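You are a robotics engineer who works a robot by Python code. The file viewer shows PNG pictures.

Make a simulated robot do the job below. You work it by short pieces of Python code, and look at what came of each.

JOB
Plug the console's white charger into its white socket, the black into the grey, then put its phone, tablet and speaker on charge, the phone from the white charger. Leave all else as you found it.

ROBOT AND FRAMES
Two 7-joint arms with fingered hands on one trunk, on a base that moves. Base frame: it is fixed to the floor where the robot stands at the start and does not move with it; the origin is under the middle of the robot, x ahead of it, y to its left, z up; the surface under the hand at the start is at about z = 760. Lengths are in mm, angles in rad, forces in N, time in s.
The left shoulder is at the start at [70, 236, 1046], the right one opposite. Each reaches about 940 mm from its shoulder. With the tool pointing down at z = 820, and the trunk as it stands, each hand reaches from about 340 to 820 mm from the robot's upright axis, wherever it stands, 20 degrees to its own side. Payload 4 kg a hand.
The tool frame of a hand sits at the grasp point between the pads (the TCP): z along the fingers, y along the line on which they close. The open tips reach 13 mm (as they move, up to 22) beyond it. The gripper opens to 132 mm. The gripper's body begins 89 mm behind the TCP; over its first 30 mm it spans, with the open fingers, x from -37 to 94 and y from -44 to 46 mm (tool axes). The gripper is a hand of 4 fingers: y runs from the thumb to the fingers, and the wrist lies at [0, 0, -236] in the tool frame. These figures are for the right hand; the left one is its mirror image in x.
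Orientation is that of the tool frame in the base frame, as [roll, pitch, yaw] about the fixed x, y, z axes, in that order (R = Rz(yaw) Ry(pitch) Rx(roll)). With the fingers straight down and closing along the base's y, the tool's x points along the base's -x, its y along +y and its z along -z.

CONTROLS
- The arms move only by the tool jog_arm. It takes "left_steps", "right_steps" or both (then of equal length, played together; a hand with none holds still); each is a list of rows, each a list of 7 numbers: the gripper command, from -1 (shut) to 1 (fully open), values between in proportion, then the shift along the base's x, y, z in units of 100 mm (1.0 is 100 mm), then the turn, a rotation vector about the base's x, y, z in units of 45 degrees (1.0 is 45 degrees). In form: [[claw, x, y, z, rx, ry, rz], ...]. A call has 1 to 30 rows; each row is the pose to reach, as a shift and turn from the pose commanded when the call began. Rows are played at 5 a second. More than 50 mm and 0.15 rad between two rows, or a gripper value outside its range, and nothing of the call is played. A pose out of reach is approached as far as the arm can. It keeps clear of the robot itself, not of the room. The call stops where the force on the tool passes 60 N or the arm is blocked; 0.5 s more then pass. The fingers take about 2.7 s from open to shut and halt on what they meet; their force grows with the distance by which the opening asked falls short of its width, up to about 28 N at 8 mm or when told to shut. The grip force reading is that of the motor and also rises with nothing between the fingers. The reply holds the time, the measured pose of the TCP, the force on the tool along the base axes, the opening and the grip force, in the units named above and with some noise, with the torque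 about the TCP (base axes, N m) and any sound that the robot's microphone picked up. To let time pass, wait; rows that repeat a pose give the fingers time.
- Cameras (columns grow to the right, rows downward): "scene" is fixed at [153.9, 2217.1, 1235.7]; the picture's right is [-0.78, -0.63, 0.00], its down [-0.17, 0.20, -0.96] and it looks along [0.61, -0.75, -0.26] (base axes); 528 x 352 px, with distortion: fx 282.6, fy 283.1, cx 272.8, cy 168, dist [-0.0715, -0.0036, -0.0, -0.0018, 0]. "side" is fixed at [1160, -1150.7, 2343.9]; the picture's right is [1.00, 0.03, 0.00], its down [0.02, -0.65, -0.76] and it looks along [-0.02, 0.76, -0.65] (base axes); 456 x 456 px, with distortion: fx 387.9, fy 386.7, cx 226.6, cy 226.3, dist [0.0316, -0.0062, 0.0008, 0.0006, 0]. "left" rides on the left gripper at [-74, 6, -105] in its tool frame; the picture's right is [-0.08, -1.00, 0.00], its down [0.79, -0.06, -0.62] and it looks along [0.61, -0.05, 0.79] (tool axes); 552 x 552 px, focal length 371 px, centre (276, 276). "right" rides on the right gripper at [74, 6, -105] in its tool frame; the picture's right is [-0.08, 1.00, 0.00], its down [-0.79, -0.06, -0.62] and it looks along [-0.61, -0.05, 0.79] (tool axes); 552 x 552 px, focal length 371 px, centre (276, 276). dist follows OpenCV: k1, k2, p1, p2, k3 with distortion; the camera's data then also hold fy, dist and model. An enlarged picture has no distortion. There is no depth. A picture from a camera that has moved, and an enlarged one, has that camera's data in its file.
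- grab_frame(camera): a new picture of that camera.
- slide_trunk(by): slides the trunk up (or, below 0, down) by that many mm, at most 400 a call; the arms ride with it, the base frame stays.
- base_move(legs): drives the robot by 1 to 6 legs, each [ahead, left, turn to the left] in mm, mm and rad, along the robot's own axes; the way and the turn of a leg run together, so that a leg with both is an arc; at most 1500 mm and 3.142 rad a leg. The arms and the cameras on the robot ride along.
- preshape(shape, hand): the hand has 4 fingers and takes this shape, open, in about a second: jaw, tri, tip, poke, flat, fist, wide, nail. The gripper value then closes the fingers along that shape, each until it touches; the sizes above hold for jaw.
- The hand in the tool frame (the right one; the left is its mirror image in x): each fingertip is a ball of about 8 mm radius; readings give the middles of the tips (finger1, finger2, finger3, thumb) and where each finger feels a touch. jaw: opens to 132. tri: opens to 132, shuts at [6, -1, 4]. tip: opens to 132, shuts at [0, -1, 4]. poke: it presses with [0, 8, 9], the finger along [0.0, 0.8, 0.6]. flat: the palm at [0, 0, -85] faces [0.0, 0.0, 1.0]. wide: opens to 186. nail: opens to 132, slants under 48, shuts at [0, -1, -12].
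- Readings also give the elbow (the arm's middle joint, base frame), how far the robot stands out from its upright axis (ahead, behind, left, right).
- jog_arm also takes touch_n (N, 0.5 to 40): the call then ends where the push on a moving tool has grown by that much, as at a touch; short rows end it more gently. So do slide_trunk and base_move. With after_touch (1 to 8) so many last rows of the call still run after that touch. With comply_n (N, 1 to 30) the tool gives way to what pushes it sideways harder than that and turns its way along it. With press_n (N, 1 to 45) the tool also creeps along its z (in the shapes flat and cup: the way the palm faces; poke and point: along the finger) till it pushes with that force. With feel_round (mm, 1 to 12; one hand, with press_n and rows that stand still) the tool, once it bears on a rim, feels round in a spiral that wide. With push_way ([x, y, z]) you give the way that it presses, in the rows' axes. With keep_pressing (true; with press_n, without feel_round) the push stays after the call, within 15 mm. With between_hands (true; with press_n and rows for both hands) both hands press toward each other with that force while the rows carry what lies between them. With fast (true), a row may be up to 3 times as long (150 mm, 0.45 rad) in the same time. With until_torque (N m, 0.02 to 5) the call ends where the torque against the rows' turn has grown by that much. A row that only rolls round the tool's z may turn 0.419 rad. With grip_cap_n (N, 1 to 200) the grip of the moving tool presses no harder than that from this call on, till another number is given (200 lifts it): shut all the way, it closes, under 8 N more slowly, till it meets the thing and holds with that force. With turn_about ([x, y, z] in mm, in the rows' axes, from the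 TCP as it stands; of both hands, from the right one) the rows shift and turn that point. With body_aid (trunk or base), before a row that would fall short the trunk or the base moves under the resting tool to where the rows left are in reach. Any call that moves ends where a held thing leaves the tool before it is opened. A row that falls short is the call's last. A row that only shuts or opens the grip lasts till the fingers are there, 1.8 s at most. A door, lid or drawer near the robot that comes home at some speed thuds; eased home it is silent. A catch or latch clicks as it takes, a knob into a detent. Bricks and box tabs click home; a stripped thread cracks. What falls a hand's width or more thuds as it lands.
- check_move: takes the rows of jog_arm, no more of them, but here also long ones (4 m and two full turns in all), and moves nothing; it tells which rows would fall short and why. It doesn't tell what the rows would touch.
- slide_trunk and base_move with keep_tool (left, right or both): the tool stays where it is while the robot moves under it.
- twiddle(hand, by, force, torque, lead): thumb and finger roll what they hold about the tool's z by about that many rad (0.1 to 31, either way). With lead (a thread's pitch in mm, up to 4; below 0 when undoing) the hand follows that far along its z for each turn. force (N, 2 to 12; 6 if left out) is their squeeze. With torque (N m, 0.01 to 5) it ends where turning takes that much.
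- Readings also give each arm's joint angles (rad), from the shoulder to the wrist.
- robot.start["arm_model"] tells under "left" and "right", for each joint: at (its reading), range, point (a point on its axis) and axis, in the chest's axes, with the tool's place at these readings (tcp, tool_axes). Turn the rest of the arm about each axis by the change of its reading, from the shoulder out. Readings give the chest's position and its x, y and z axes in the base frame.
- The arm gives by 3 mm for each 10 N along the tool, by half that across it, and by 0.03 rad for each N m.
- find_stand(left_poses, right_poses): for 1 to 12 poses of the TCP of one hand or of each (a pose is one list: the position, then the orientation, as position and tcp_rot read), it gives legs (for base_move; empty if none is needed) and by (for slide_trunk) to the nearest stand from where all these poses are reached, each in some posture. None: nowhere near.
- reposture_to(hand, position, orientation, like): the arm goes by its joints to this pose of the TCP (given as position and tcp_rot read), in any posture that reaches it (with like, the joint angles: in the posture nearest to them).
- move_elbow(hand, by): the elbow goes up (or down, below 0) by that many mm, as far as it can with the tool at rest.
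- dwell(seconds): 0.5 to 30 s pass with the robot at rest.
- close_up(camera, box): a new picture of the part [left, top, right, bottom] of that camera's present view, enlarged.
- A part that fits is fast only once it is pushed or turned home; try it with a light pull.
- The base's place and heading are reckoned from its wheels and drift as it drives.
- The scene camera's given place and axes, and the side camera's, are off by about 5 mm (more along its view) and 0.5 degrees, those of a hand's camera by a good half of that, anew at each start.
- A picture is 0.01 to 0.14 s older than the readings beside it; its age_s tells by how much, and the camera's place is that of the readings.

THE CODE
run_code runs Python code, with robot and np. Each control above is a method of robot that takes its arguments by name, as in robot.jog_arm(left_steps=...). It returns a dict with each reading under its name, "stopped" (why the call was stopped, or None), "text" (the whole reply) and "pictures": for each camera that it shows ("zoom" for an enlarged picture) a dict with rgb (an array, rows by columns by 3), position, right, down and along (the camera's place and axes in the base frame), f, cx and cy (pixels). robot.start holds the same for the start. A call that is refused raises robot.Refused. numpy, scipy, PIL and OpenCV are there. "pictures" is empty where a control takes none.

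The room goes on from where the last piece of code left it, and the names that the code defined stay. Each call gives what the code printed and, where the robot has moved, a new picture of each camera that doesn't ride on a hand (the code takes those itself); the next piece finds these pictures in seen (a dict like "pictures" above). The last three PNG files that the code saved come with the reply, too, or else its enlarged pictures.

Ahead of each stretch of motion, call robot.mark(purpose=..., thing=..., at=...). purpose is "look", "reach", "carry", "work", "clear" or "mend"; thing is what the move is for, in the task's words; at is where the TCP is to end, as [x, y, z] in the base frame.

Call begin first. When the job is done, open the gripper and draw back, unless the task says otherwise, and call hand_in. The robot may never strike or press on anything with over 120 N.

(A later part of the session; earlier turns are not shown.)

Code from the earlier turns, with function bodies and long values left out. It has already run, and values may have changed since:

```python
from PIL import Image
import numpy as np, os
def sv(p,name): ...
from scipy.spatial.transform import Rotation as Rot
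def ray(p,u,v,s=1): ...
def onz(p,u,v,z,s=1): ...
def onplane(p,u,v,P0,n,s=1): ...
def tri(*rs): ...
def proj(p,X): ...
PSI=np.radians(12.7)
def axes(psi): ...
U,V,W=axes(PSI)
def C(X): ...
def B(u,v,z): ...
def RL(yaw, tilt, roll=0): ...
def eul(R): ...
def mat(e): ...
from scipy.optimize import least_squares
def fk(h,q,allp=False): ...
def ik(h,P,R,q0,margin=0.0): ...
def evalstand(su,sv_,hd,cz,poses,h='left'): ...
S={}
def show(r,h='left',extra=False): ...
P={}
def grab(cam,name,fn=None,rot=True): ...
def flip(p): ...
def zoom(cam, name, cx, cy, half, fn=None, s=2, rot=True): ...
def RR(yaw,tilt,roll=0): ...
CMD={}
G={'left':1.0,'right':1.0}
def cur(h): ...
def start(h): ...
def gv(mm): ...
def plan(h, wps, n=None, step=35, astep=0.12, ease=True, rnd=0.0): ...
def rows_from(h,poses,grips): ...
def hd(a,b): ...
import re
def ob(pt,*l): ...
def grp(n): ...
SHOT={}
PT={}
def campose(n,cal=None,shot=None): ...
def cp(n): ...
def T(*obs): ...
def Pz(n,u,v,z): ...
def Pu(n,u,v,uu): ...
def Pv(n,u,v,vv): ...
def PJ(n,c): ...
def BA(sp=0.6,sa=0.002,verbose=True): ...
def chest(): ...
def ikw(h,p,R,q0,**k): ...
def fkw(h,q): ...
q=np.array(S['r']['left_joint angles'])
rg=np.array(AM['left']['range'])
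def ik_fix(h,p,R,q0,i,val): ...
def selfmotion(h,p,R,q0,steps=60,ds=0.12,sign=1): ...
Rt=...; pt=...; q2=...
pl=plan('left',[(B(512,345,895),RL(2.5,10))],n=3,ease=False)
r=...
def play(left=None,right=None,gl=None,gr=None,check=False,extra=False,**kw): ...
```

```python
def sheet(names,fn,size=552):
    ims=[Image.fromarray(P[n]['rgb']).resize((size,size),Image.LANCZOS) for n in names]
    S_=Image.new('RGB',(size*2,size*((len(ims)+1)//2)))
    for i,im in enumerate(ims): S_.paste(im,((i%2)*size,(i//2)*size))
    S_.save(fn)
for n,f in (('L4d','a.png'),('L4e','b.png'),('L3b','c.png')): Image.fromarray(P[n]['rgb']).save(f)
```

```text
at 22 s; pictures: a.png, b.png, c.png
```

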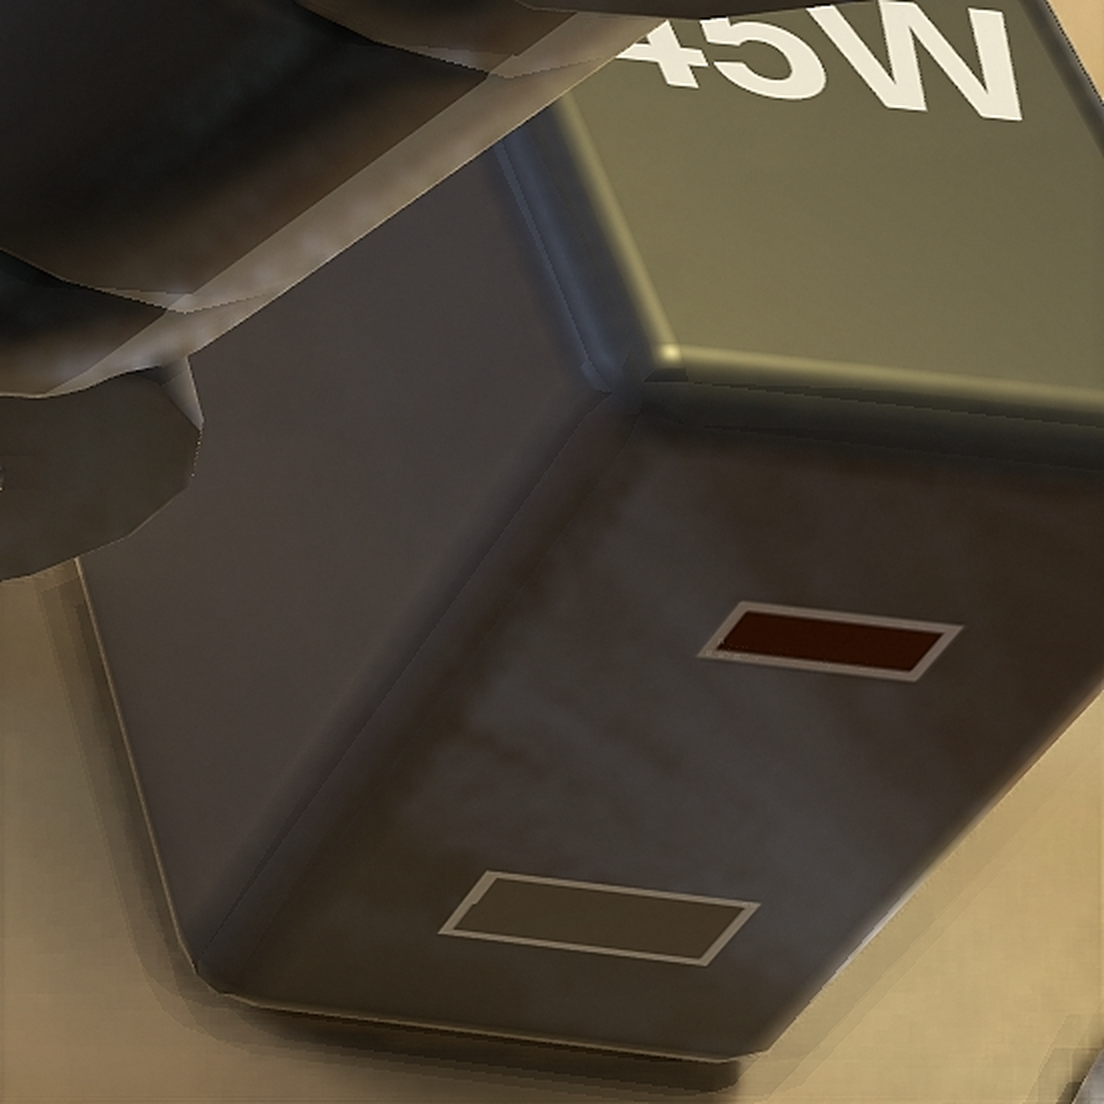

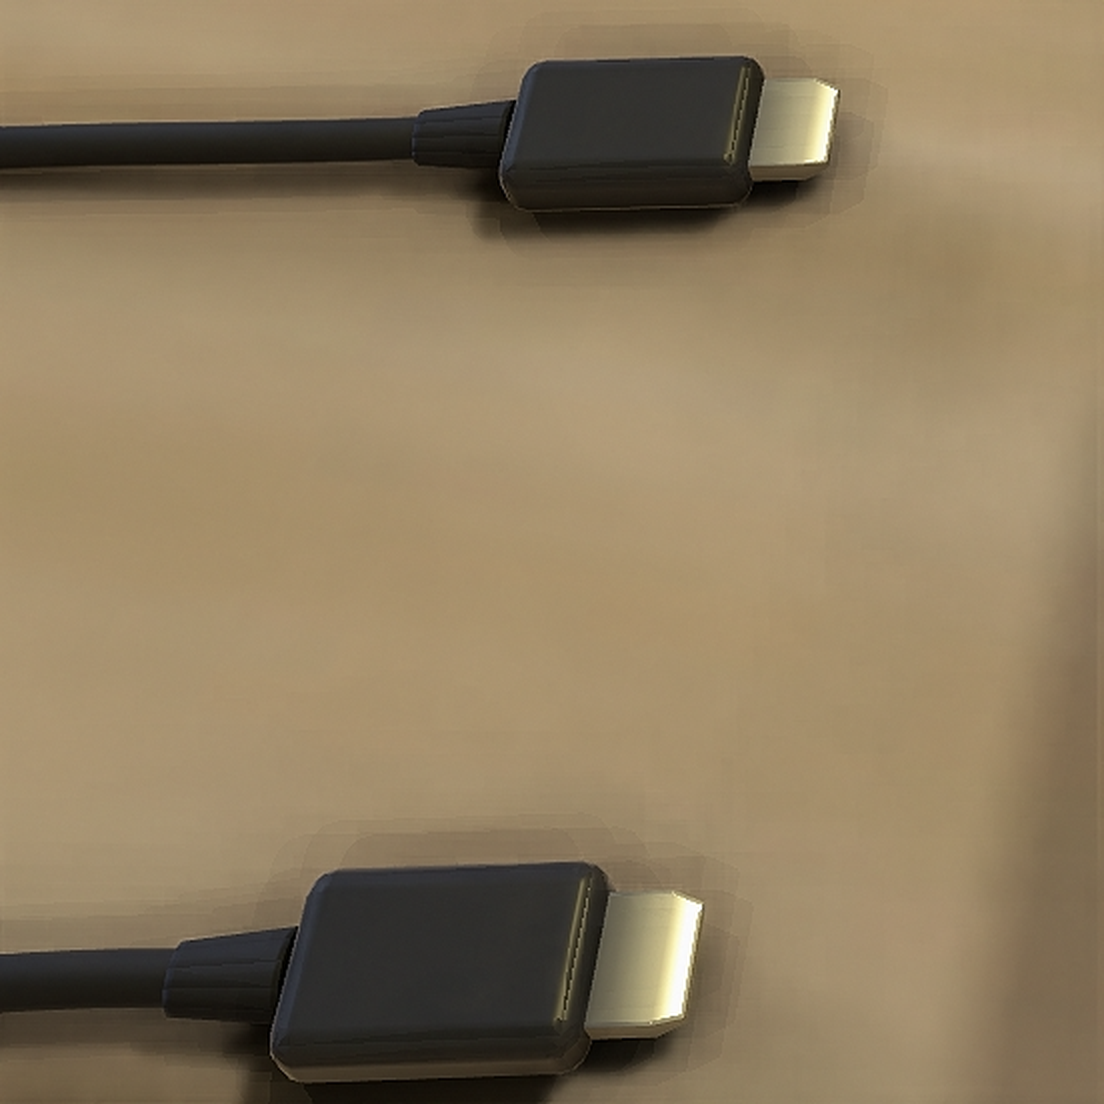

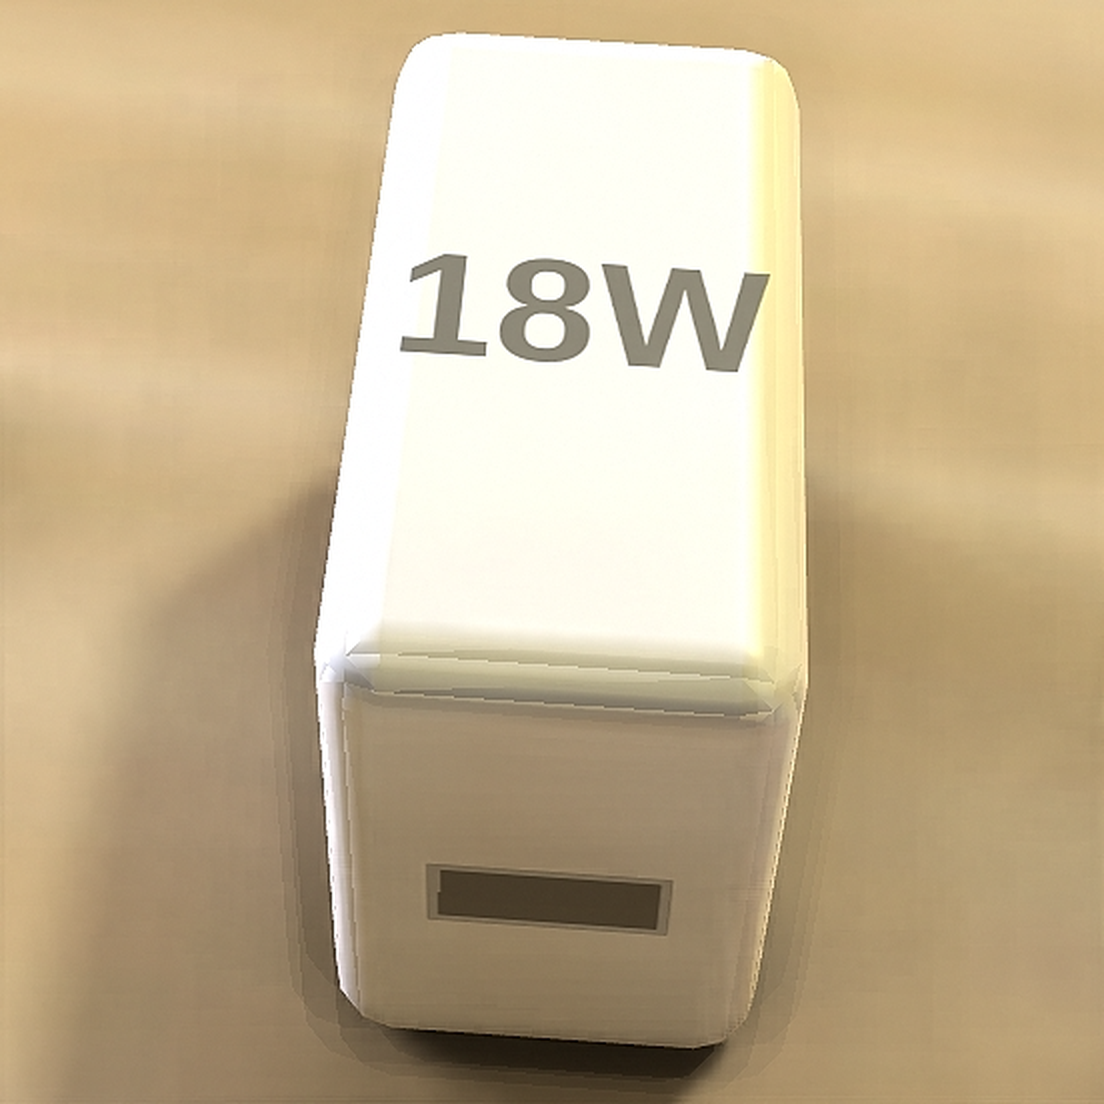

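```python
ob('wsE',('L4a',507.5,319))
ob('wport0',('L4b',541.5,931),('L3b',549,900)); ob('wW0',('L4b',746,358),('L3b',770,274))
ob('w1_0',('L2a',395,372),('L4b',411,435),('L3b',399,351))
ob('wpinR0',('L4b',687.5,66),('R2a',526,444)); ob('wpinL0',('L4b',539,55),('R2a',512,428))
ob('tport',('L4c',531.5,775),('L3a',804,69)); ob('tscrFR',('L4c',1012,755)); ob('tscrFL',('L2b',90,497),('L4c',79,679))
ob('trailBL',('L2b',130,76),('L4c',159,194)); ob('trailBR',('L2b',943,113),('L4c',964,246))
ob('bportC0',('L4d',830,641),('R1d',550,729)); ob('bportA0',('L4d',599,918),('R1d',599.5,901)); ob('bW0',('L4d',1021,121),('R1d',643,373))
ob('kin0',('L2c',836,90),('L4e',839,89)); ob('kout0',('L2c',754,852),('L4e',704,902))
BA()
for k,v in PT.items(): print(k,v)
print('ws',Pu('R2b',150,456,PT['wsE'][0]))
```

```text
cost 10.8 n 70
L [-0.4  1.1 -3.3] [0.02, 0.11, 0.03] sd [1.9 1.8 2. ] [0.2, 0.25, 0.19]
R [ 0.9 -1.5  3.3] [0.18, 0.18, 0.16] sd [1.6 1.8 2.4] [0.16, 0.18, 0.18]
L2 [-0.7 -0.4 -0.1] [-0.05, 0.06, -0.03] | L3 [ 0.6  0.8 -0.1] [0.06, 0.01, 0.02] | L4 [-0.1 -0.2  0.3] [-0.02, -0.07, -0.0] | R1 [ 0.1 -0.  -0.1] [-0.03, -0.02, -0.02] | R2 [0. 0. 0.] [0.02, 0.02, -0.0] | 
gs [856.1 195.6 930.8]
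gsE [856.1 195.6 912.7]
sp0 [767.  165.2 812.5]
spdot0 [779.4 137.5 855.1]
stopFL [753.  115.4 804.3]
stopFR [753.1  35.8 804.5]
stopRR [765.3  35.9 804.4]
railR [702.   23.2 795.6]
railL [703.  129.1 795.1]
blabel0 [571.4 187.1 823.1]
tport [682.2 296.7 796. ]
tscrFR [686.6 231.8 802.7]
wport0 [484.9 320.2 784.6]
wlabel0 [511.9 321.3 806.8]
wW0 [515.3 310.  808.2]
btip0 [512.1 277.3 766.7]
oAcorner0 [448.8 288.7 766.3]
oAend0 [450.7 247.2 768.1]
bend0 [512.5 236.9 768. ]
wsE [857.9 436.5 912.7]
w1_0 [506.8 332.2 808. ]
wpinR0 [554.  317.  786.5]
wpinL0 [553.5 329.8 786.3]
tscrFL [686.7 361.7 802.9]
trailBL [882.1 377.9 794.1]
trailBR [878.3 213.7 795.3]
bportC0 [545.1 187.1 806.6]
bportA0 [545.1 187.1 778.5]
bW0 [566.8 177.1 823.3]
kin0 [539.4 383.1 764.8]
kout0 [475.7 372.7 766.6]
ws [857.9 436.5 930.8]
at 22 s; pictures: none, as the robot has not moved
```

```python
robot.mark(purpose='reach',thing='white charger',at=B(515,320.5,792).tolist())
pl=plan('left',[(B(515,320.5,792),RL(2.5,10))],n=6)
play(pl)
play([pl[-1]],gl=-1,extra=True)
grab('left','L5','a.png'); zoom('left','L5a',276,270,150,'b.png'); zoom('right','R3a',105,300,50,'c.png');
```

```text
t 23.3 stop: None | pos(c) [514.1 319.2 790.9] F(c) [-0.5 -0.2  0.2] T(c) [-0.02, -0.04, -0.01] open 49.2 grip 0.1
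   left joints allow a turn about the tool's z of: [4.538, -1.571]
   off aim [-0.9 -1.3 -1.1] [0.01, 0.55, -0.24]
t 25.2 stop: None | pos(c) [514.3 319.7 790.5] F(c) [-0.6  0.5 -0.2] T(c) [0.01, 0.01, 0.01] open 23.8 grip 28.7
   left_tcp_rot: [-3.141, -0.165, 0.262]
   left_mean force: [0.09, 0.01, -0.04]
   left_fingertips: [[-22.5, 18.3, 4.0], [0.8, 20.0, 5.2], [22.6, 90.9, -3.1], [-0.2, -19.5, 3.0]]
   left_touch: [[-22.8, 12.9, 4.1], [-0.1, 14.2, 5.0], -, [-1.6, -13.3, 3.0]]
   left_joint angles: [1.6, 0.719, -2.157, 2.154, -1.045, -0.449, 1.433]
   left_elbow: [318.6, 657.5, 1238.2]
   right_mean force: [-0.08, -0.15, -0.17]
   left joints allow a turn about the tool's z of: [4.538, -1.571]
   off aim [-0.7 -0.8 -1.5] [0.01, 0.55, -0.18]
at 25 s; pictures: scene, side, a.png, b.png, c.png
```

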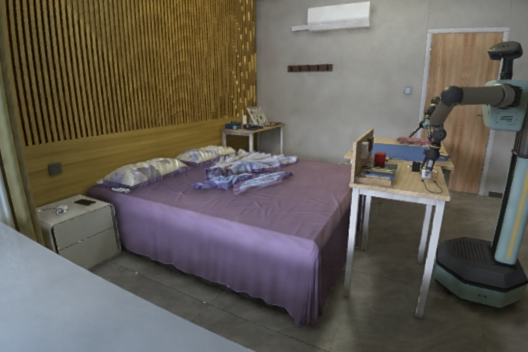

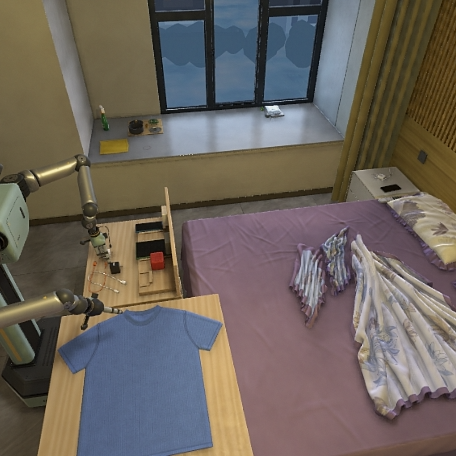

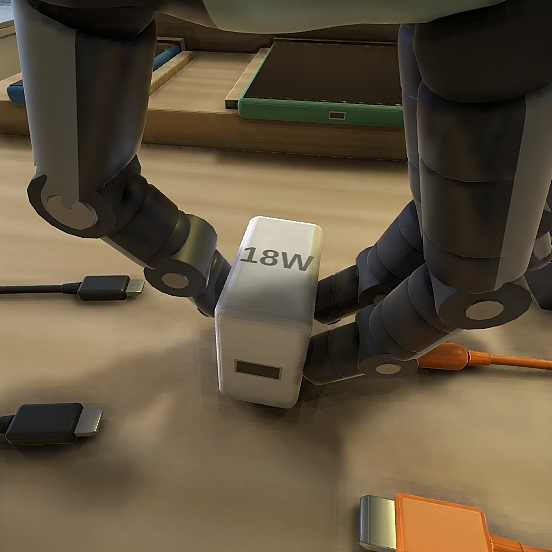

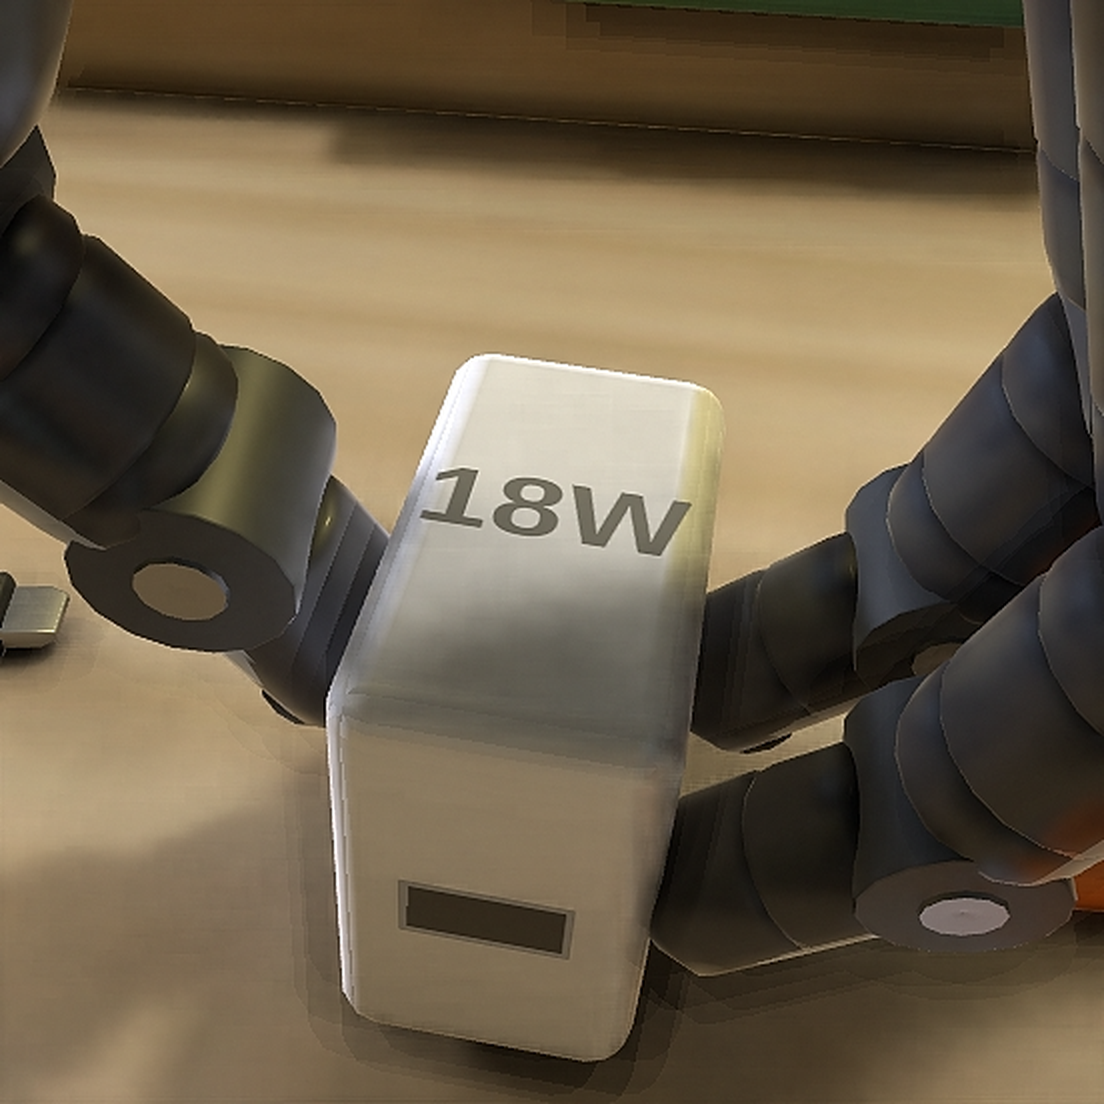

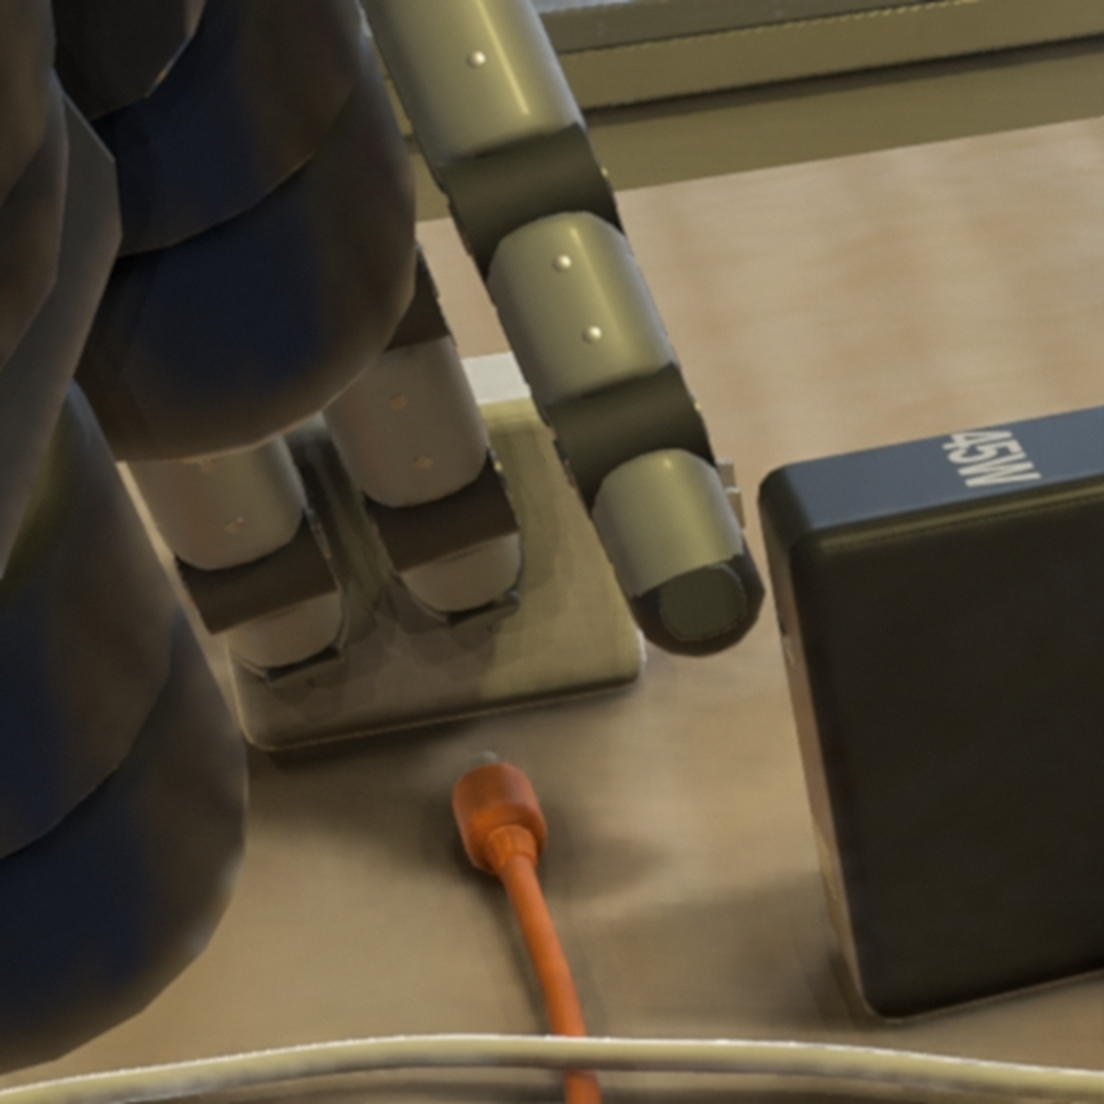

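```python
def frame(org,yaw,pitch=0,roll=0):
    f,l,_=axes(PSI+np.radians(yaw)); R=np.column_stack([f,l,W])@Rot.from_euler('yx',[-pitch,roll],degrees=True).as_matrix()
    return B(*org),R
def ypr(R):
    Rc=np.column_stack([U,V,W]).T@R; a=Rot.from_matrix(Rc).as_euler('ZYX',degrees=True); return [round(a[0],2),round(-a[1],2),round(a[2],2)]   # yaw, nose-up, roll(left side up)
def pnp(model,obs,T0,prior=None):
    # obs: list of (pic,pointname,u,v); returns world pose
    cps={n:cp(n) for n in {o[0] for o in obs}}
    def f(x):
        R=Rot.from_rotvec(x[3:]).as_matrix()@T0[1]; t=T0[0]+x[:3]
        res=[proj(cps[n],t+R@model[k])-np.array([u,v]) for n,k,u,v in obs]
        res=np.concatenate(res)
        if prior is not None: res=np.r_[res,x/np.array(prior)]
        return res
    s=least_squares(f,np.zeros(6),x_scale=[1,1,1,.01,.01,.01]); x=s.x
    sd=np.sqrt(np.diag(np.linalg.pinv(s.jac.T@s.jac)))
    Tn=(T0[0]+x[:3],Rot.from_rotvec(x[3:]).as_matrix()@T0[1])
    print('pnp rms',round(float(np.sqrt(np.mean(s.fun[:2*len(obs)]**2))),2),'pos',C(Tn[0]),'ypr',ypr(Tn[1]),'sd',sd[:3].round(2).tolist(),np.degrees(sd[3:]).round(2).tolist())
    return Tn
def mul(A,Bb): return (A[0]+A[1]@Bb[0],A[1]@Bb[1])
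def inv(A): return (-A[1].T@A[0],A[1].T)
def toolof(n):
    # tool pose consistent with the picture's camera data
    p=P[n]; Rc=Rot.from_matrix(np.column_stack([p['right'],p['down'],p['along']])).as_matrix()
    s=SHOT.get(grp(n),np.zeros(6))
    return mul((np.array(p['position'])+s[:3],Rot.from_rotvec(s[3:]).as_matrix()@Rc),inv(MOUNT))
ms=[mul(inv(P[n]['tool']),(np.array(P[n]['position']),Rot.from_matrix(np.column_stack([P[n]['right'],P[n]['down'],P[n]['along']])).as_matrix())) for n in ('L2','L3','L4','L5')]
for m in ms: print(m[0],Rot.from_matrix(m[1]).as_rotvec(degrees=True).round(2).tolist())
MOUNT=(np.mean([m[0] for m in ms],0),Rot.from_matrix([m[1] for m in ms]).mean().as_matrix())
pinc=(PT['wpinR0']+PT['wpinL0'])/2-[0,0,3.1]
TW0=frame(pinc,2.5)
top={'1BL':[(399,351),(411,435)],'1BR':[(486,356),(489,442)],'1TR':[(466,255),(473,335)],'WTR':[(770,274),(746,358)],'WTL':[(602,264),(595,345)],'WBR':[(738,372),(712,460)]}
rear={'TL':[(426,864),(431,902)],'TR':[(674,880),(651,921)],'BR':[(668,936),(648,961)],'BL':[(428,919),(434,941)]}
MW={}
for k,l in top.items(): X=[onz(cp(n),*uv,808.1) for n,uv in zip(('L3b','L4b'),l)]; MW[k]=TW0[1].T@(np.mean(X,0)-TW0[0]); print(k,MW[k],X[0]-X[1])
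for k,l in rear.items(): X=[onplane(cp(n),*uv,B(*PT['wport0']),TW0[1][:,0]) for n,uv in zip(('L3b','L4b'),l)]; MW[k]=TW0[1].T@(np.mean(X,0)-TW0[0]); print(k,MW[k],X[0]-X[1])
o5=[('L5a',k,*uv) for k,uv in {'1BL':(419,519),'1BR':(479,529),'1TR':(479,468),'WTR':(692,502),'WTL':(573,484),'WBR':(668,556),'TL':(398,879),'TR':(575,911),'BR':(570,959),'BL':(400,926)}.items()]
Tw=pnp(MW,o5,TW0); INH=mul(inv(toolof('L5a')),Tw); print(INH[0])
```

```text
[ -73.6    5.9 -104.9] [30.72, 28.49, 82.04]
[ -74.6    6.9 -104.2] [30.65, 28.27, 82.08]
[ -73.4    7.  -105.1] [30.53, 28.35, 82.08]
[ -73.6    6.2 -106.9] [30.64, 28.5, 82.21]
1BL [-46.6  10.8  24.8] [-0.1 -0.   0. ]
1BR [-46.6   5.5  24.8] [0. 0. 0.]
1TR [-38.9   7.4  24.8] [-0.  -0.1  0. ]
WTR [-38.9 -11.8  24.8] [ 0. -0.  0.]
WTL [-38.9  -1.2  24.8] [-0.1 -0.1  0. ]
WBR [-46.6  -9.8  24.8] [ 0.  -0.1  0. ]
TL [-68.9   7.3   4.7] [ 0.  -0.  -0.1]
TR [-68.9  -7.5   4.8] [ 0.  -0.1 -0.1]
BR [-68.9  -7.5  -2.4] [ 0.  -0.1  0. ]
BL [-68.9   7.2  -2.3] [ 0. -0. -0.]
pnp rms 1.85 pos [554.3 318.1 785.9] ypr [np.float64(-2.86), np.float64(0.64), np.float64(3.32)] sd [0.15, 0.44, 0.43] [0.43, 0.42, 0.37]
[38.4  3.2 12.8]
at 25 s; pictures: none, as the robot has not moved
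```

```python
def toolfor(org,yaw=-0.2,pitch=0,roll=0): return mul(frame(org,yaw,pitch,roll),inv(INH))
tg=toolfor((842,436.3,931))
robot.mark(purpose='carry',thing='white charger',at=tg[0].tolist())
p0,R0_=start('left')
pl=plan('left',[(p0+B(0,5,55),R0_),toolfor((700,410,925)),tg],rnd=1.2)
print(len(pl)); play(pl,extra=True)
grab('left','L6','a.png'); zoom('left','L6a',276,245,160,'b.png'); zoom('right','R3b',235,190,46,'c.png');
```

```text
13
t 29.0 stop: None | pos(c) [803.1 435.9 936.4] F(c) [ 0.9 -0.3 -0.3] T(c) [-0.02, 0.01, 0.0] open 24.2 grip 27.9
   left_tcp_rot: [3.085, -0.149, 0.309]
   left_fingertips: [[-22.5, 18.3, 4.0], [0.8, 20.0, 5.2], [23.1, 78.4, 4.0], [-0.6, -20.4, 3.5]]
   left_touch: [[-21.6, 11.6, 3.2], [0.9, 14.9, 5.0], -, [-0.9, -13.3, 2.8]]
   left_joint angles: [1.805, 0.583, -2.087, 1.098, -1.147, 0.298, 0.689]
   left_elbow: [351.6, 617.4, 1301.3]
   left joints allow a turn about the tool's z of: [3.84, -2.443]
   off aim [ 1.1 -0.5 -1.3] [0.0, 0.03, -0.34]
at 29 s; pictures: scene, side, a.png, b.png, c.png
```

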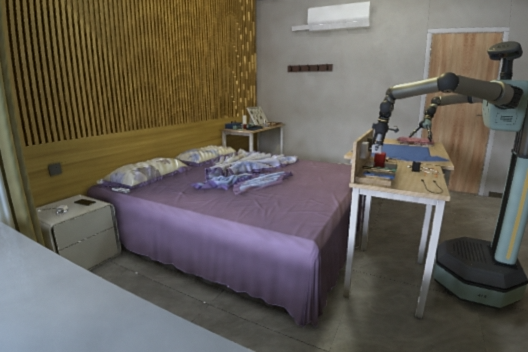

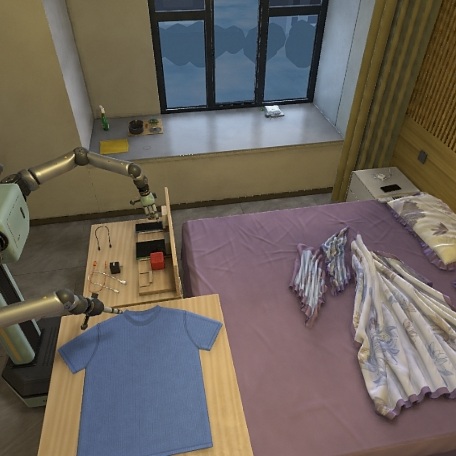

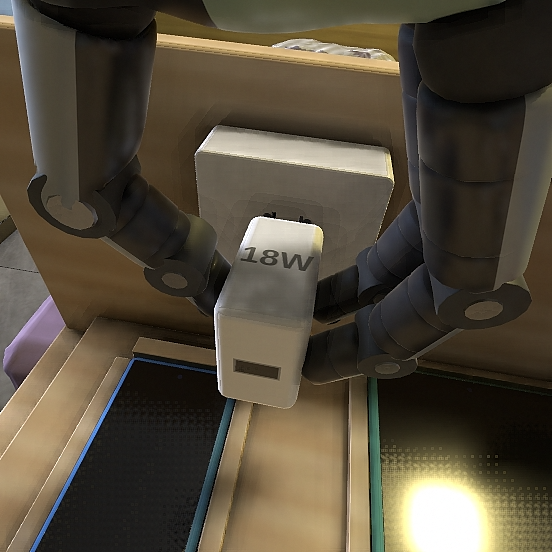

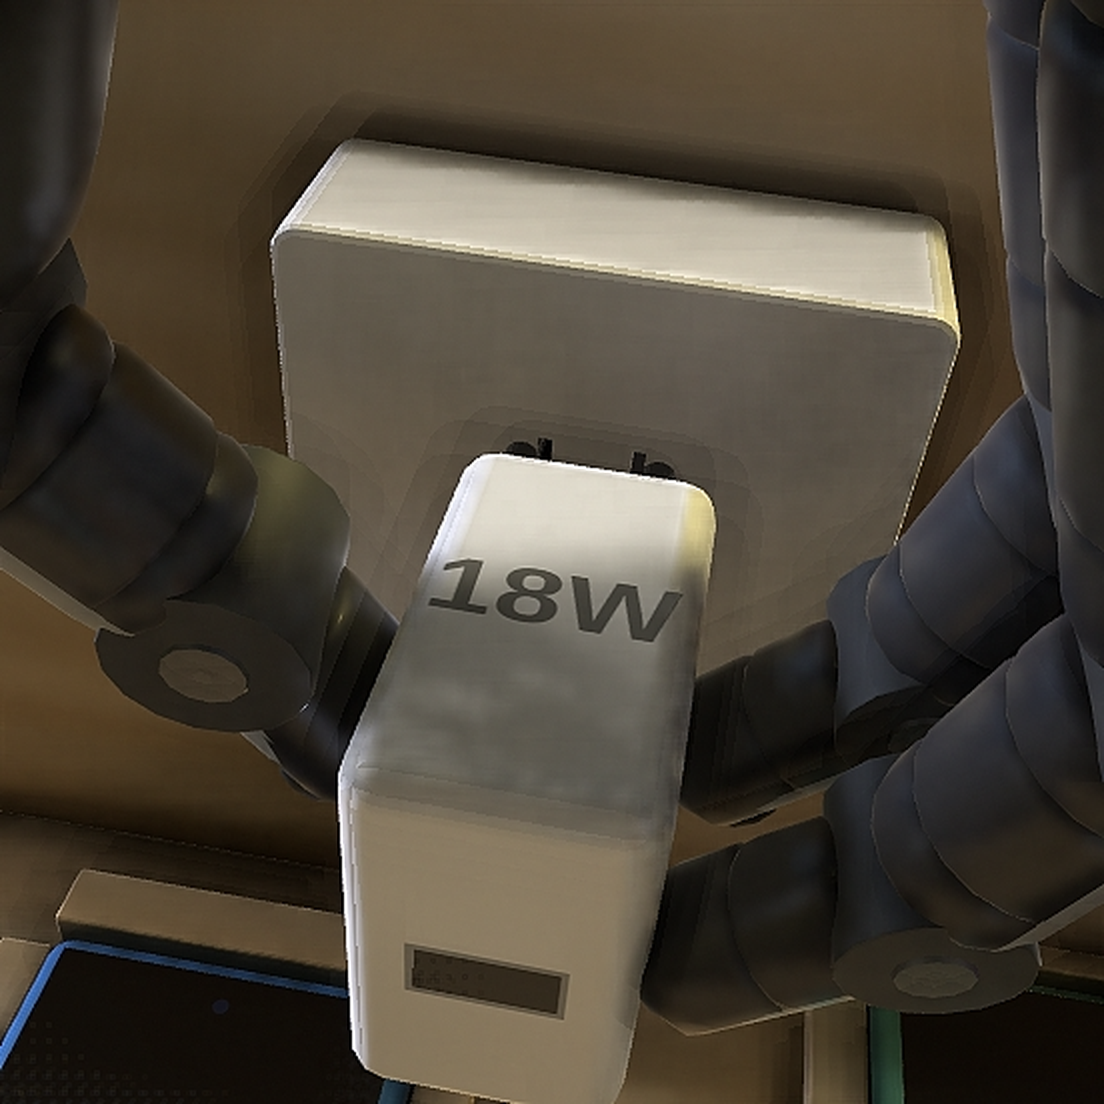

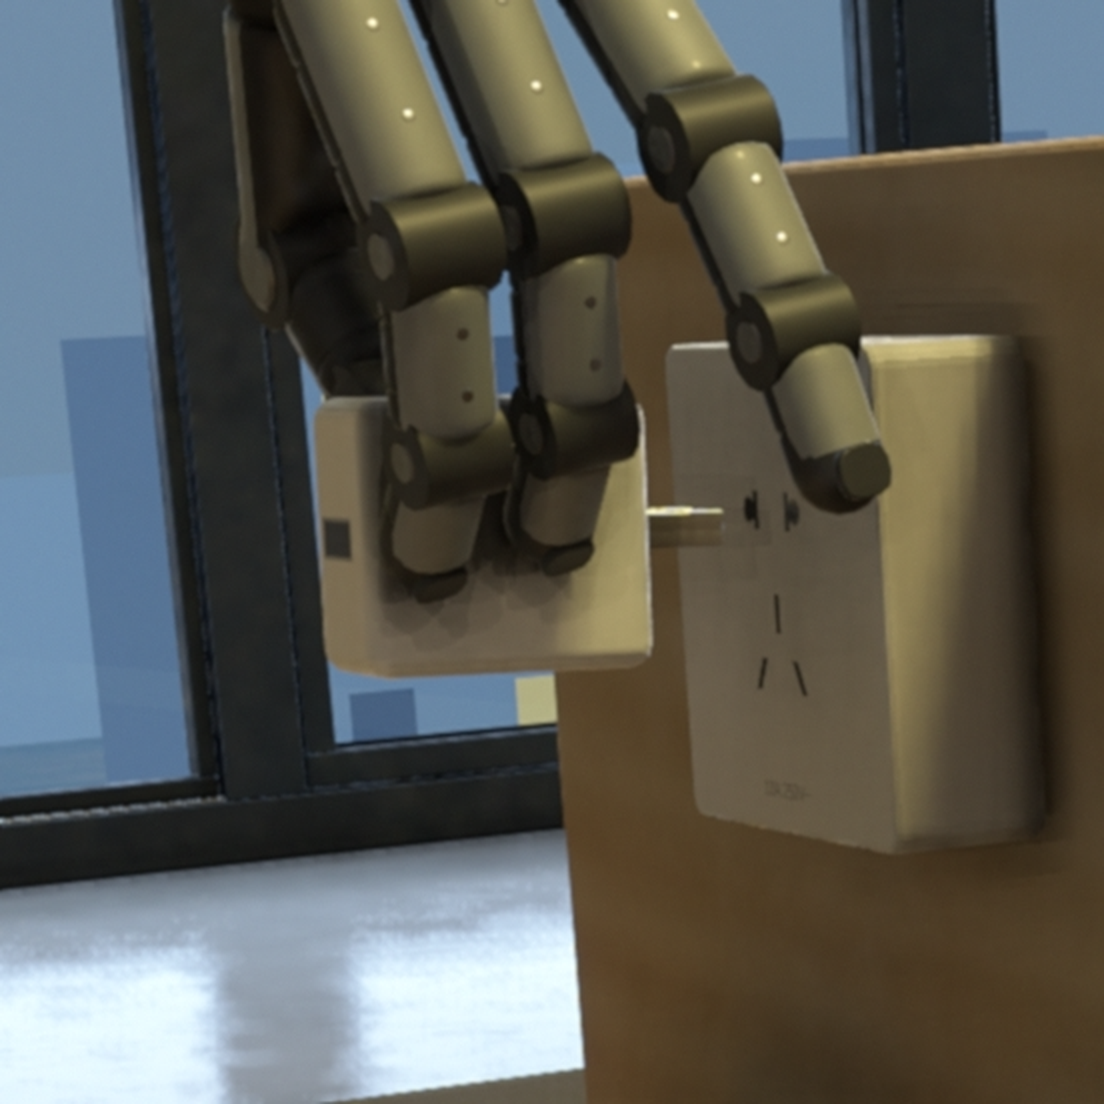

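```python
SHOT['R3']=SHOT['R2']
for n in list(P):
    if n.startswith('R3'):
        for k in('position','right','down','along'): P[n][k]=P['R2'][k]
ob('wsLtop',('L6a',545,439),('R3b',756,491)); ob('wsRtop',('L6a',639,452),('R3b',786,494))
ob('wsE',('R3b',777,614)); ob('ws',('R3b',771,511))
ob('tscrBL',('L2b',210,50),('L4c',237,171))
ob('tport',('L5',338,115)); 
BA()
for k in('wsLtop','wsRtop','wsE','gs'): print(k,PT[k])
o6=[('L6a',k,*uv) for k,uv in {'1BL':(427,607),'1BR':(483,616),'1TR':(483,559),'WTR':(683,592),'WTL':(571,575),'WBR':(660,642),'TL':(404,943),'TR':(570,974),'BR':(565,1019),'BL':(406,987)}.items()]
Tw=pnp(MW,o6,frame((842,436,931),0))
print('near pin tip from the side',Pv('R3b',723,529,C(Tw[0])[1]-6.4),'port',Pv('R3b',337,539,C(Tw[0])[1]), 'pnp port',C(Tw[0]+Tw[1]@np.array([-68.9,0,1.2])))
print('slots from the side',Pu('R3b',756,509,PT['wsE'][0]),Pu('R3b',786,513,PT['wsE'][0]))
print('socket top edge',Pu('L6a',300,231,857),Pu('L6a',930,320,857))
```

```text
code17:46: RuntimeWarning: invalid value encountered in sqrt
  sd=np.sqrt(np.diag(np.linalg.inv(s.jac.T@s.jac)))
cost 38.6 n 80
L [-0.4  1.1 -3.3] [0.02, 0.11, 0.03] sd [1.4 1.1 1. ] [0.17, 0.24, 0.16]
R [ 0.9 -1.5  3.3] [0.18, 0.18, 0.16] sd [nan nan nan] [0.13, 0.12, 0.16]
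L2 [-0.7 -0.4 -0.1] [-0.05, 0.06, -0.03] | L3 [ 0.6  0.8 -0.1] [0.06, 0.01, 0.02] | L4 [-0.1 -0.2  0.3] [-0.02, -0.07, -0.0] | L5 [0. 0. 0.] [0.0, 0.0, 0.0] | L6 [0. 0. 0.] [0.0, 0.0, 0.0] | R1 [ 0.1 -0.  -0.1] [-0.03, -0.02, -0.02] | R2 [0. 0. 0.] [0.02, 0.02, -0.0] | R3 [0. 0. 0.] [0.02, 0.02, -0.0] | 
  outlier wsLtop L6a 6.3
  outlier wsRtop L6a 4.9
wsLtop [857.7 443.3 933.4]
wsRtop [857.5 430.4 933.4]
wsE [857.7 436.5 912.7]
gs [856.1 195.6 930.9]
pnp rms 1.88 pos [841.4 434.4 930.1] ypr [np.float64(-0.87), np.float64(-0.11), np.float64(0.36)] sd [0.17, 0.47, 0.46] [0.46, 0.45, 0.4]
near pin tip from the side [844.1 428.  928.9] port [774.8 434.4 932. ] pnp port [772.5 435.5 931.5]
slots from the side [857.7 442.7 931. ] [857.7 430.4 930.6]
socket top edge [857.  476.3 958.2] [857.  397.7 957.8]
at 29 s; pictures: none, as the robot has not moved
```

```python
ALIAS={'R3':'R2'}
def grp(n):
    g=re.match(r'[A-Z]\d+',n).group(0); return ALIAS.get(g,g)
BA()
for k in('wsLtop','wsRtop','wsE','gs','tport'): print(k,PT[k])
Tw=pnp(MW,o6,frame((842,436,931),0))
print('near pin tip from the side',Pv('R3b',723,529,C(Tw[0])[1]-6.4),'port',Pv('R3b',337,539,C(Tw[0])[1]), 'pnp port',C(Tw[0]+Tw[1]@np.array([-68.9,0,1.2])))
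print('slots from the side',Pu('R3b',756,509,PT['wsE'][0]),Pu('R3b',786,513,PT['wsE'][0]))
print('socket top edge',Pu('L6a',300,231,PT['wsE'][0]),Pu('L6a',930,320,PT['wsE'][0]))
```

```text
cost 12.1 n 78
L [ 0.7  0.9 -2.7] [0.02, 0.19, -0.02] sd [1.6 1.8 2. ] [0.19, 0.25, 0.18]
R [ 0.8 -1.5  5.1] [0.18, 0.16, 0.16] sd [1.6 1.8 2.1] [0.15, 0.18, 0.18]
L2 [-0.6 -0.5 -0.1] [-0.05, 0.04, -0.04] | L3 [0.6 0.7 0. ] [0.06, -0.02, 0.01] | L4 [-0.1 -0.2  0.2] [-0.03, -0.06, -0.01] | L5 [-0.1  0.1 -0.2] [0.01, 0.04, 0.02] | L6 [ 0.1 -0.   0.1] [0.0, -0.02, -0.01] | R1 [ 0.1 -0.1 -0. ] [-0.06, -0.02, -0.02] | R2 [ 0.   0.1 -0. ] [0.02, 0.04, 0.02] | 
wsLtop [856.9 442.1 933.5]
wsRtop [856.9 429.2 933.6]
wsE [856.1 434.4 912.5]
gs [855.  195.3 930.4]
tport [680.6 295.4 797.3]
pnp rms 1.88 pos [842.3 433.1 930.1] ypr [np.float64(-0.91), np.float64(-0.06), np.float64(0.27)] sd [0.17, 0.47, 0.46] [0.46, 0.45, 0.4]
near pin tip from the side [842.9 426.7 928.5] port [774.  433.1 931.6] pnp port [773.4 434.2 931.4]
slots from the side [856.1 440.5 930.7] [856.1 428.2 930.3]
socket top edge [856.1 474.4 959.1] [856.1 396.8 958.8]
at 29 s; pictures: none, as the robot has not moved
```

```python
def shifted(du=0,dv=0,dz=0,yaw=0,pitch=0,roll=0,about=None,h='left',base=None):
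    p,R=start(h) if base is None else base
    dR=Rot.from_rotvec(np.radians(yaw)*W-np.radians(pitch)*V+np.radians(roll)*U).as_matrix()
    a=p if about is None else B(*about)
    return (a+dR@(p-a)+B(du,dv,dz),dR@R)
robot.mark(purpose='work',thing='white charger into white socket',at=B(834,438,938).tolist())
t1=shifted(5,2.2,1.8,yaw=0.6,roll=-0.2,about=(842,433,929)); t2=shifted(10.5,2.5,2.0,yaw=0.7,roll=-0.3,about=(842,433,929))
play([t1,t2])
grab('left','L7'); zoom('left','L7a',276,245,160,'b.png'); zoom('right','R3c',235,190,46,'c.png'); print(S['r']['left_fingertips'])
```

```text
t 29.9 stop: None | pos(c) [813.3 437.3 939.5] F(c) [ 0.  -0.3 -1.8] T(c) [-0.01, -0.01, -0.01] open 24.2 grip 28.1
   left_touch: [[-22.7, 11.9, 4.3], [0.8, 15.4, 4.6], -, [0.2, -12.7, 2.9]]
   left joints allow a turn about the tool's z of: [3.84, -2.618]
   off aim [ 0.9 -1.2 -0.2] [-0.29, 0.26, -0.15]
[[-22.5, 18.3, 4.0], [0.8, 20.0, 5.2], [23.1, 78.4, 4.0], [-0.6, -20.4, 3.5]]
at 30 s; pictures: scene, side, b.png, c.png
```

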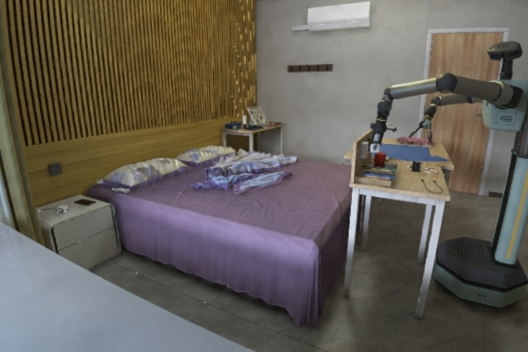

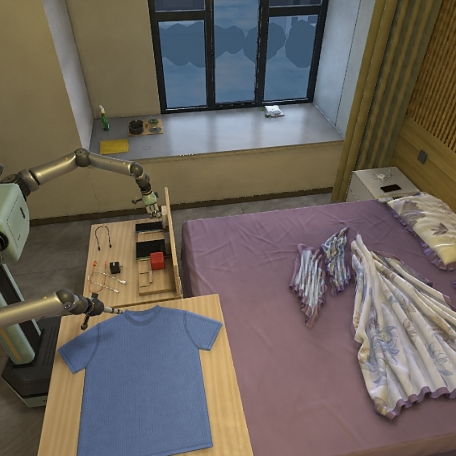

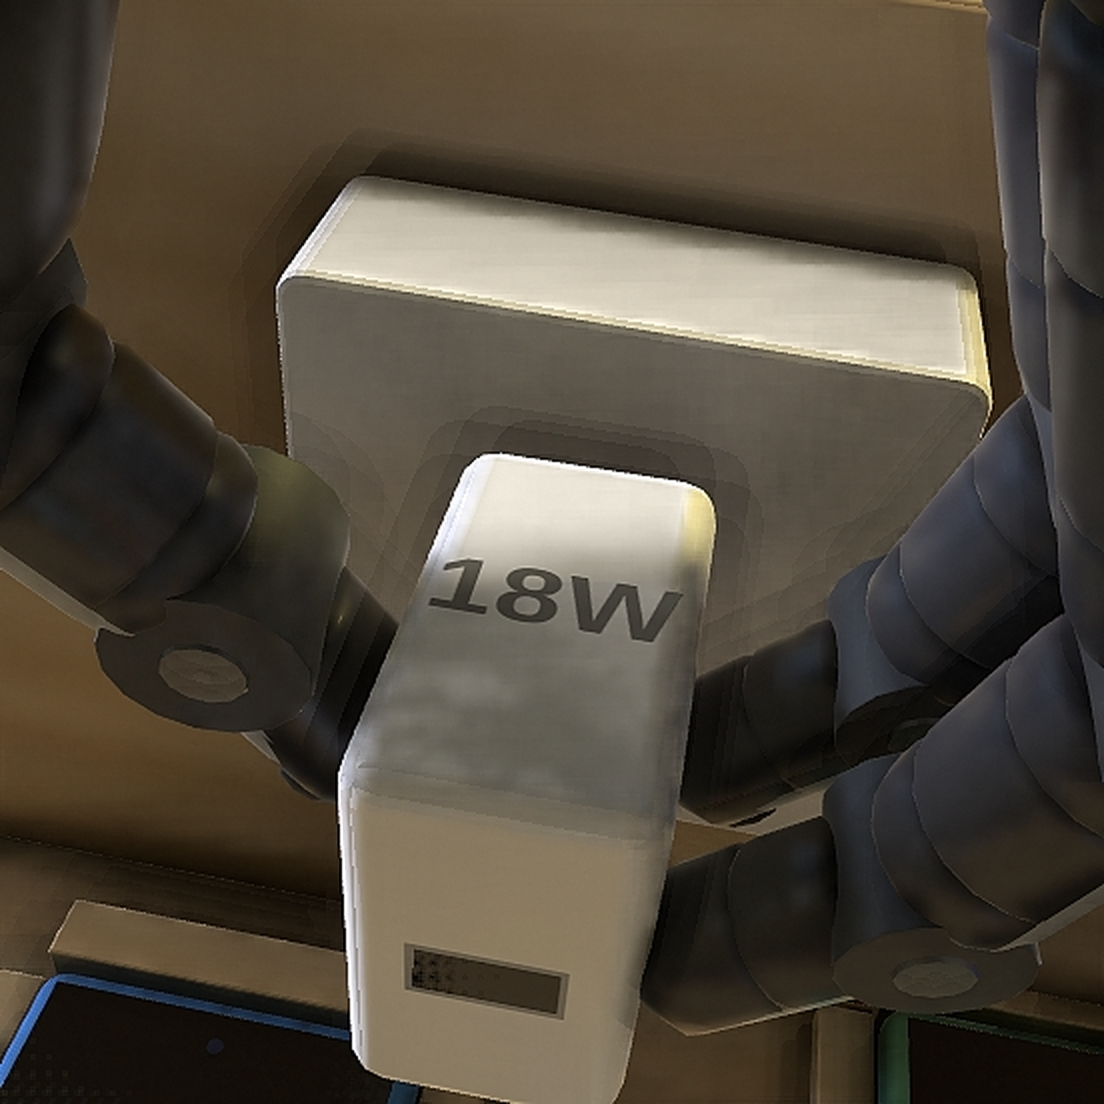

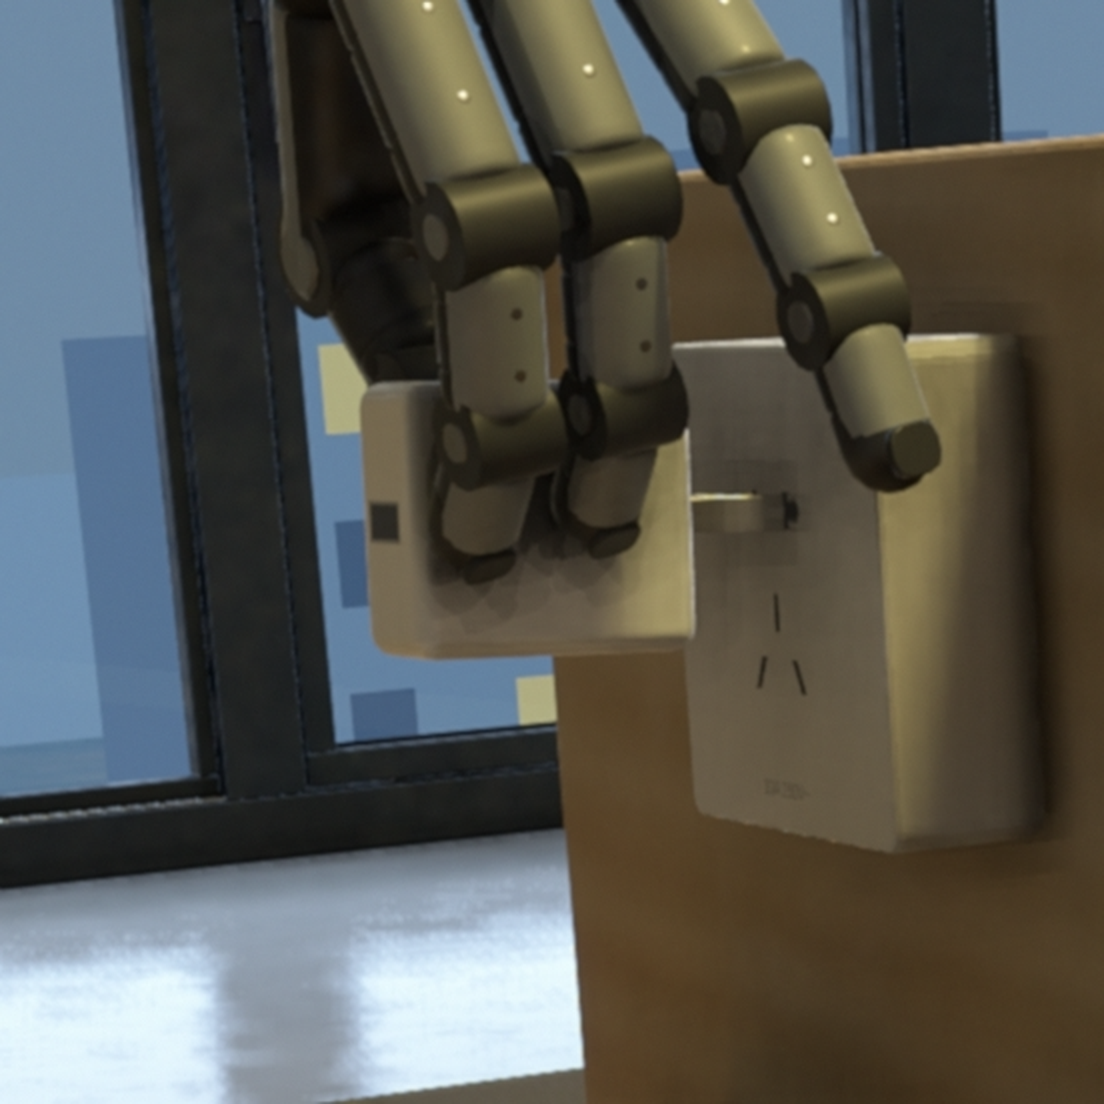

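```python
uu=856.6
for n,l in(('L6a',[(273,270),(287,450),(958,345),(912,500)]),('L7a',[(277,305),(287,450),(991,408),(985,432)])):
    X=[Pu(n,*uv,uu) for uv in l]; print(n,X,'centre',(X[0][1]+X[1][1]+X[2][1]+X[3][1])/4)
print(Pu('L6a',545,439,uu),Pu('L6a',639,452,uu))
Tw=pnp(MW,[('L7a',)+o[1:] for o in o6],frame((852,436,931),0))
print('top edge',Pu('L7a',300,279,uu),Pu('L7a',965,383,uu))
```

```text
L6a [array([856.6, 478.5, 953.1]), array([856.6, 478.7, 925.6]), array([856.6, 392.5, 955.8]), array([856.6, 392. , 932.5])] centre 435.45040519001793
L7a [array([856.6, 478. , 955.4]), array([856.6, 478.1, 934.3]), array([856.6, 393. , 956.8]), array([856.6, 392.7, 953.6])] centre 435.4480162651155
[856.6 442.1 933.7] [856.6 429.2 933.8]
pnp rms 1.88 pos [853.6 436.4 931.6] ypr [np.float64(-0.11), np.float64(-0.47), np.float64(-0.4)] sd [0.18, 0.47, 0.46] [0.46, 0.45, 0.4]
top edge [856.6 474.9 959.3] [856.6 396.8 959.4]
at 30 s; pictures: none, as the robot has not moved
```

```python
rows=[shifted(1,-0.7,0,pitch=0.3,roll=0.3,about=(853,436,931))]+[shifted(d,-0.7,0,pitch=0.3,roll=0.3,about=(853,436,931)) for d in (3,5,7,9,11)]
play(rows,touch_n=4)
zoom('right','R3d',235,190,46,'c.png');
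```

```text
t 31.4 stop: stopped in row 5 (left hand): the force on the tool changed by as much as was asked; the commanded pose now lies on the row's line, as far along as the tool got | pos(c) [816.1 435.5 939.1] F(c) [-1.4 -0.2 -0.5] T(c) [0.01, -0.0, 0.02] open 23.7 grip 27.4
   left_touch: [[-22.2, 11.8, 4.2], [1.4, 14.9, 5.5], -, [-1.1, -13.4, 3.6]]
   left joints allow a turn about the tool's z of: [3.84, -2.618]
   stopped in row 5 (left hand): the force on the tool changed by as much as was asked; the commanded pose now lies on the row's line, as far along as the tool got
   off aim [-7.3 -2.2 -0.4] [-0.33, 0.24, -0.23]
at 31 s; pictures: scene, side, c.png
```

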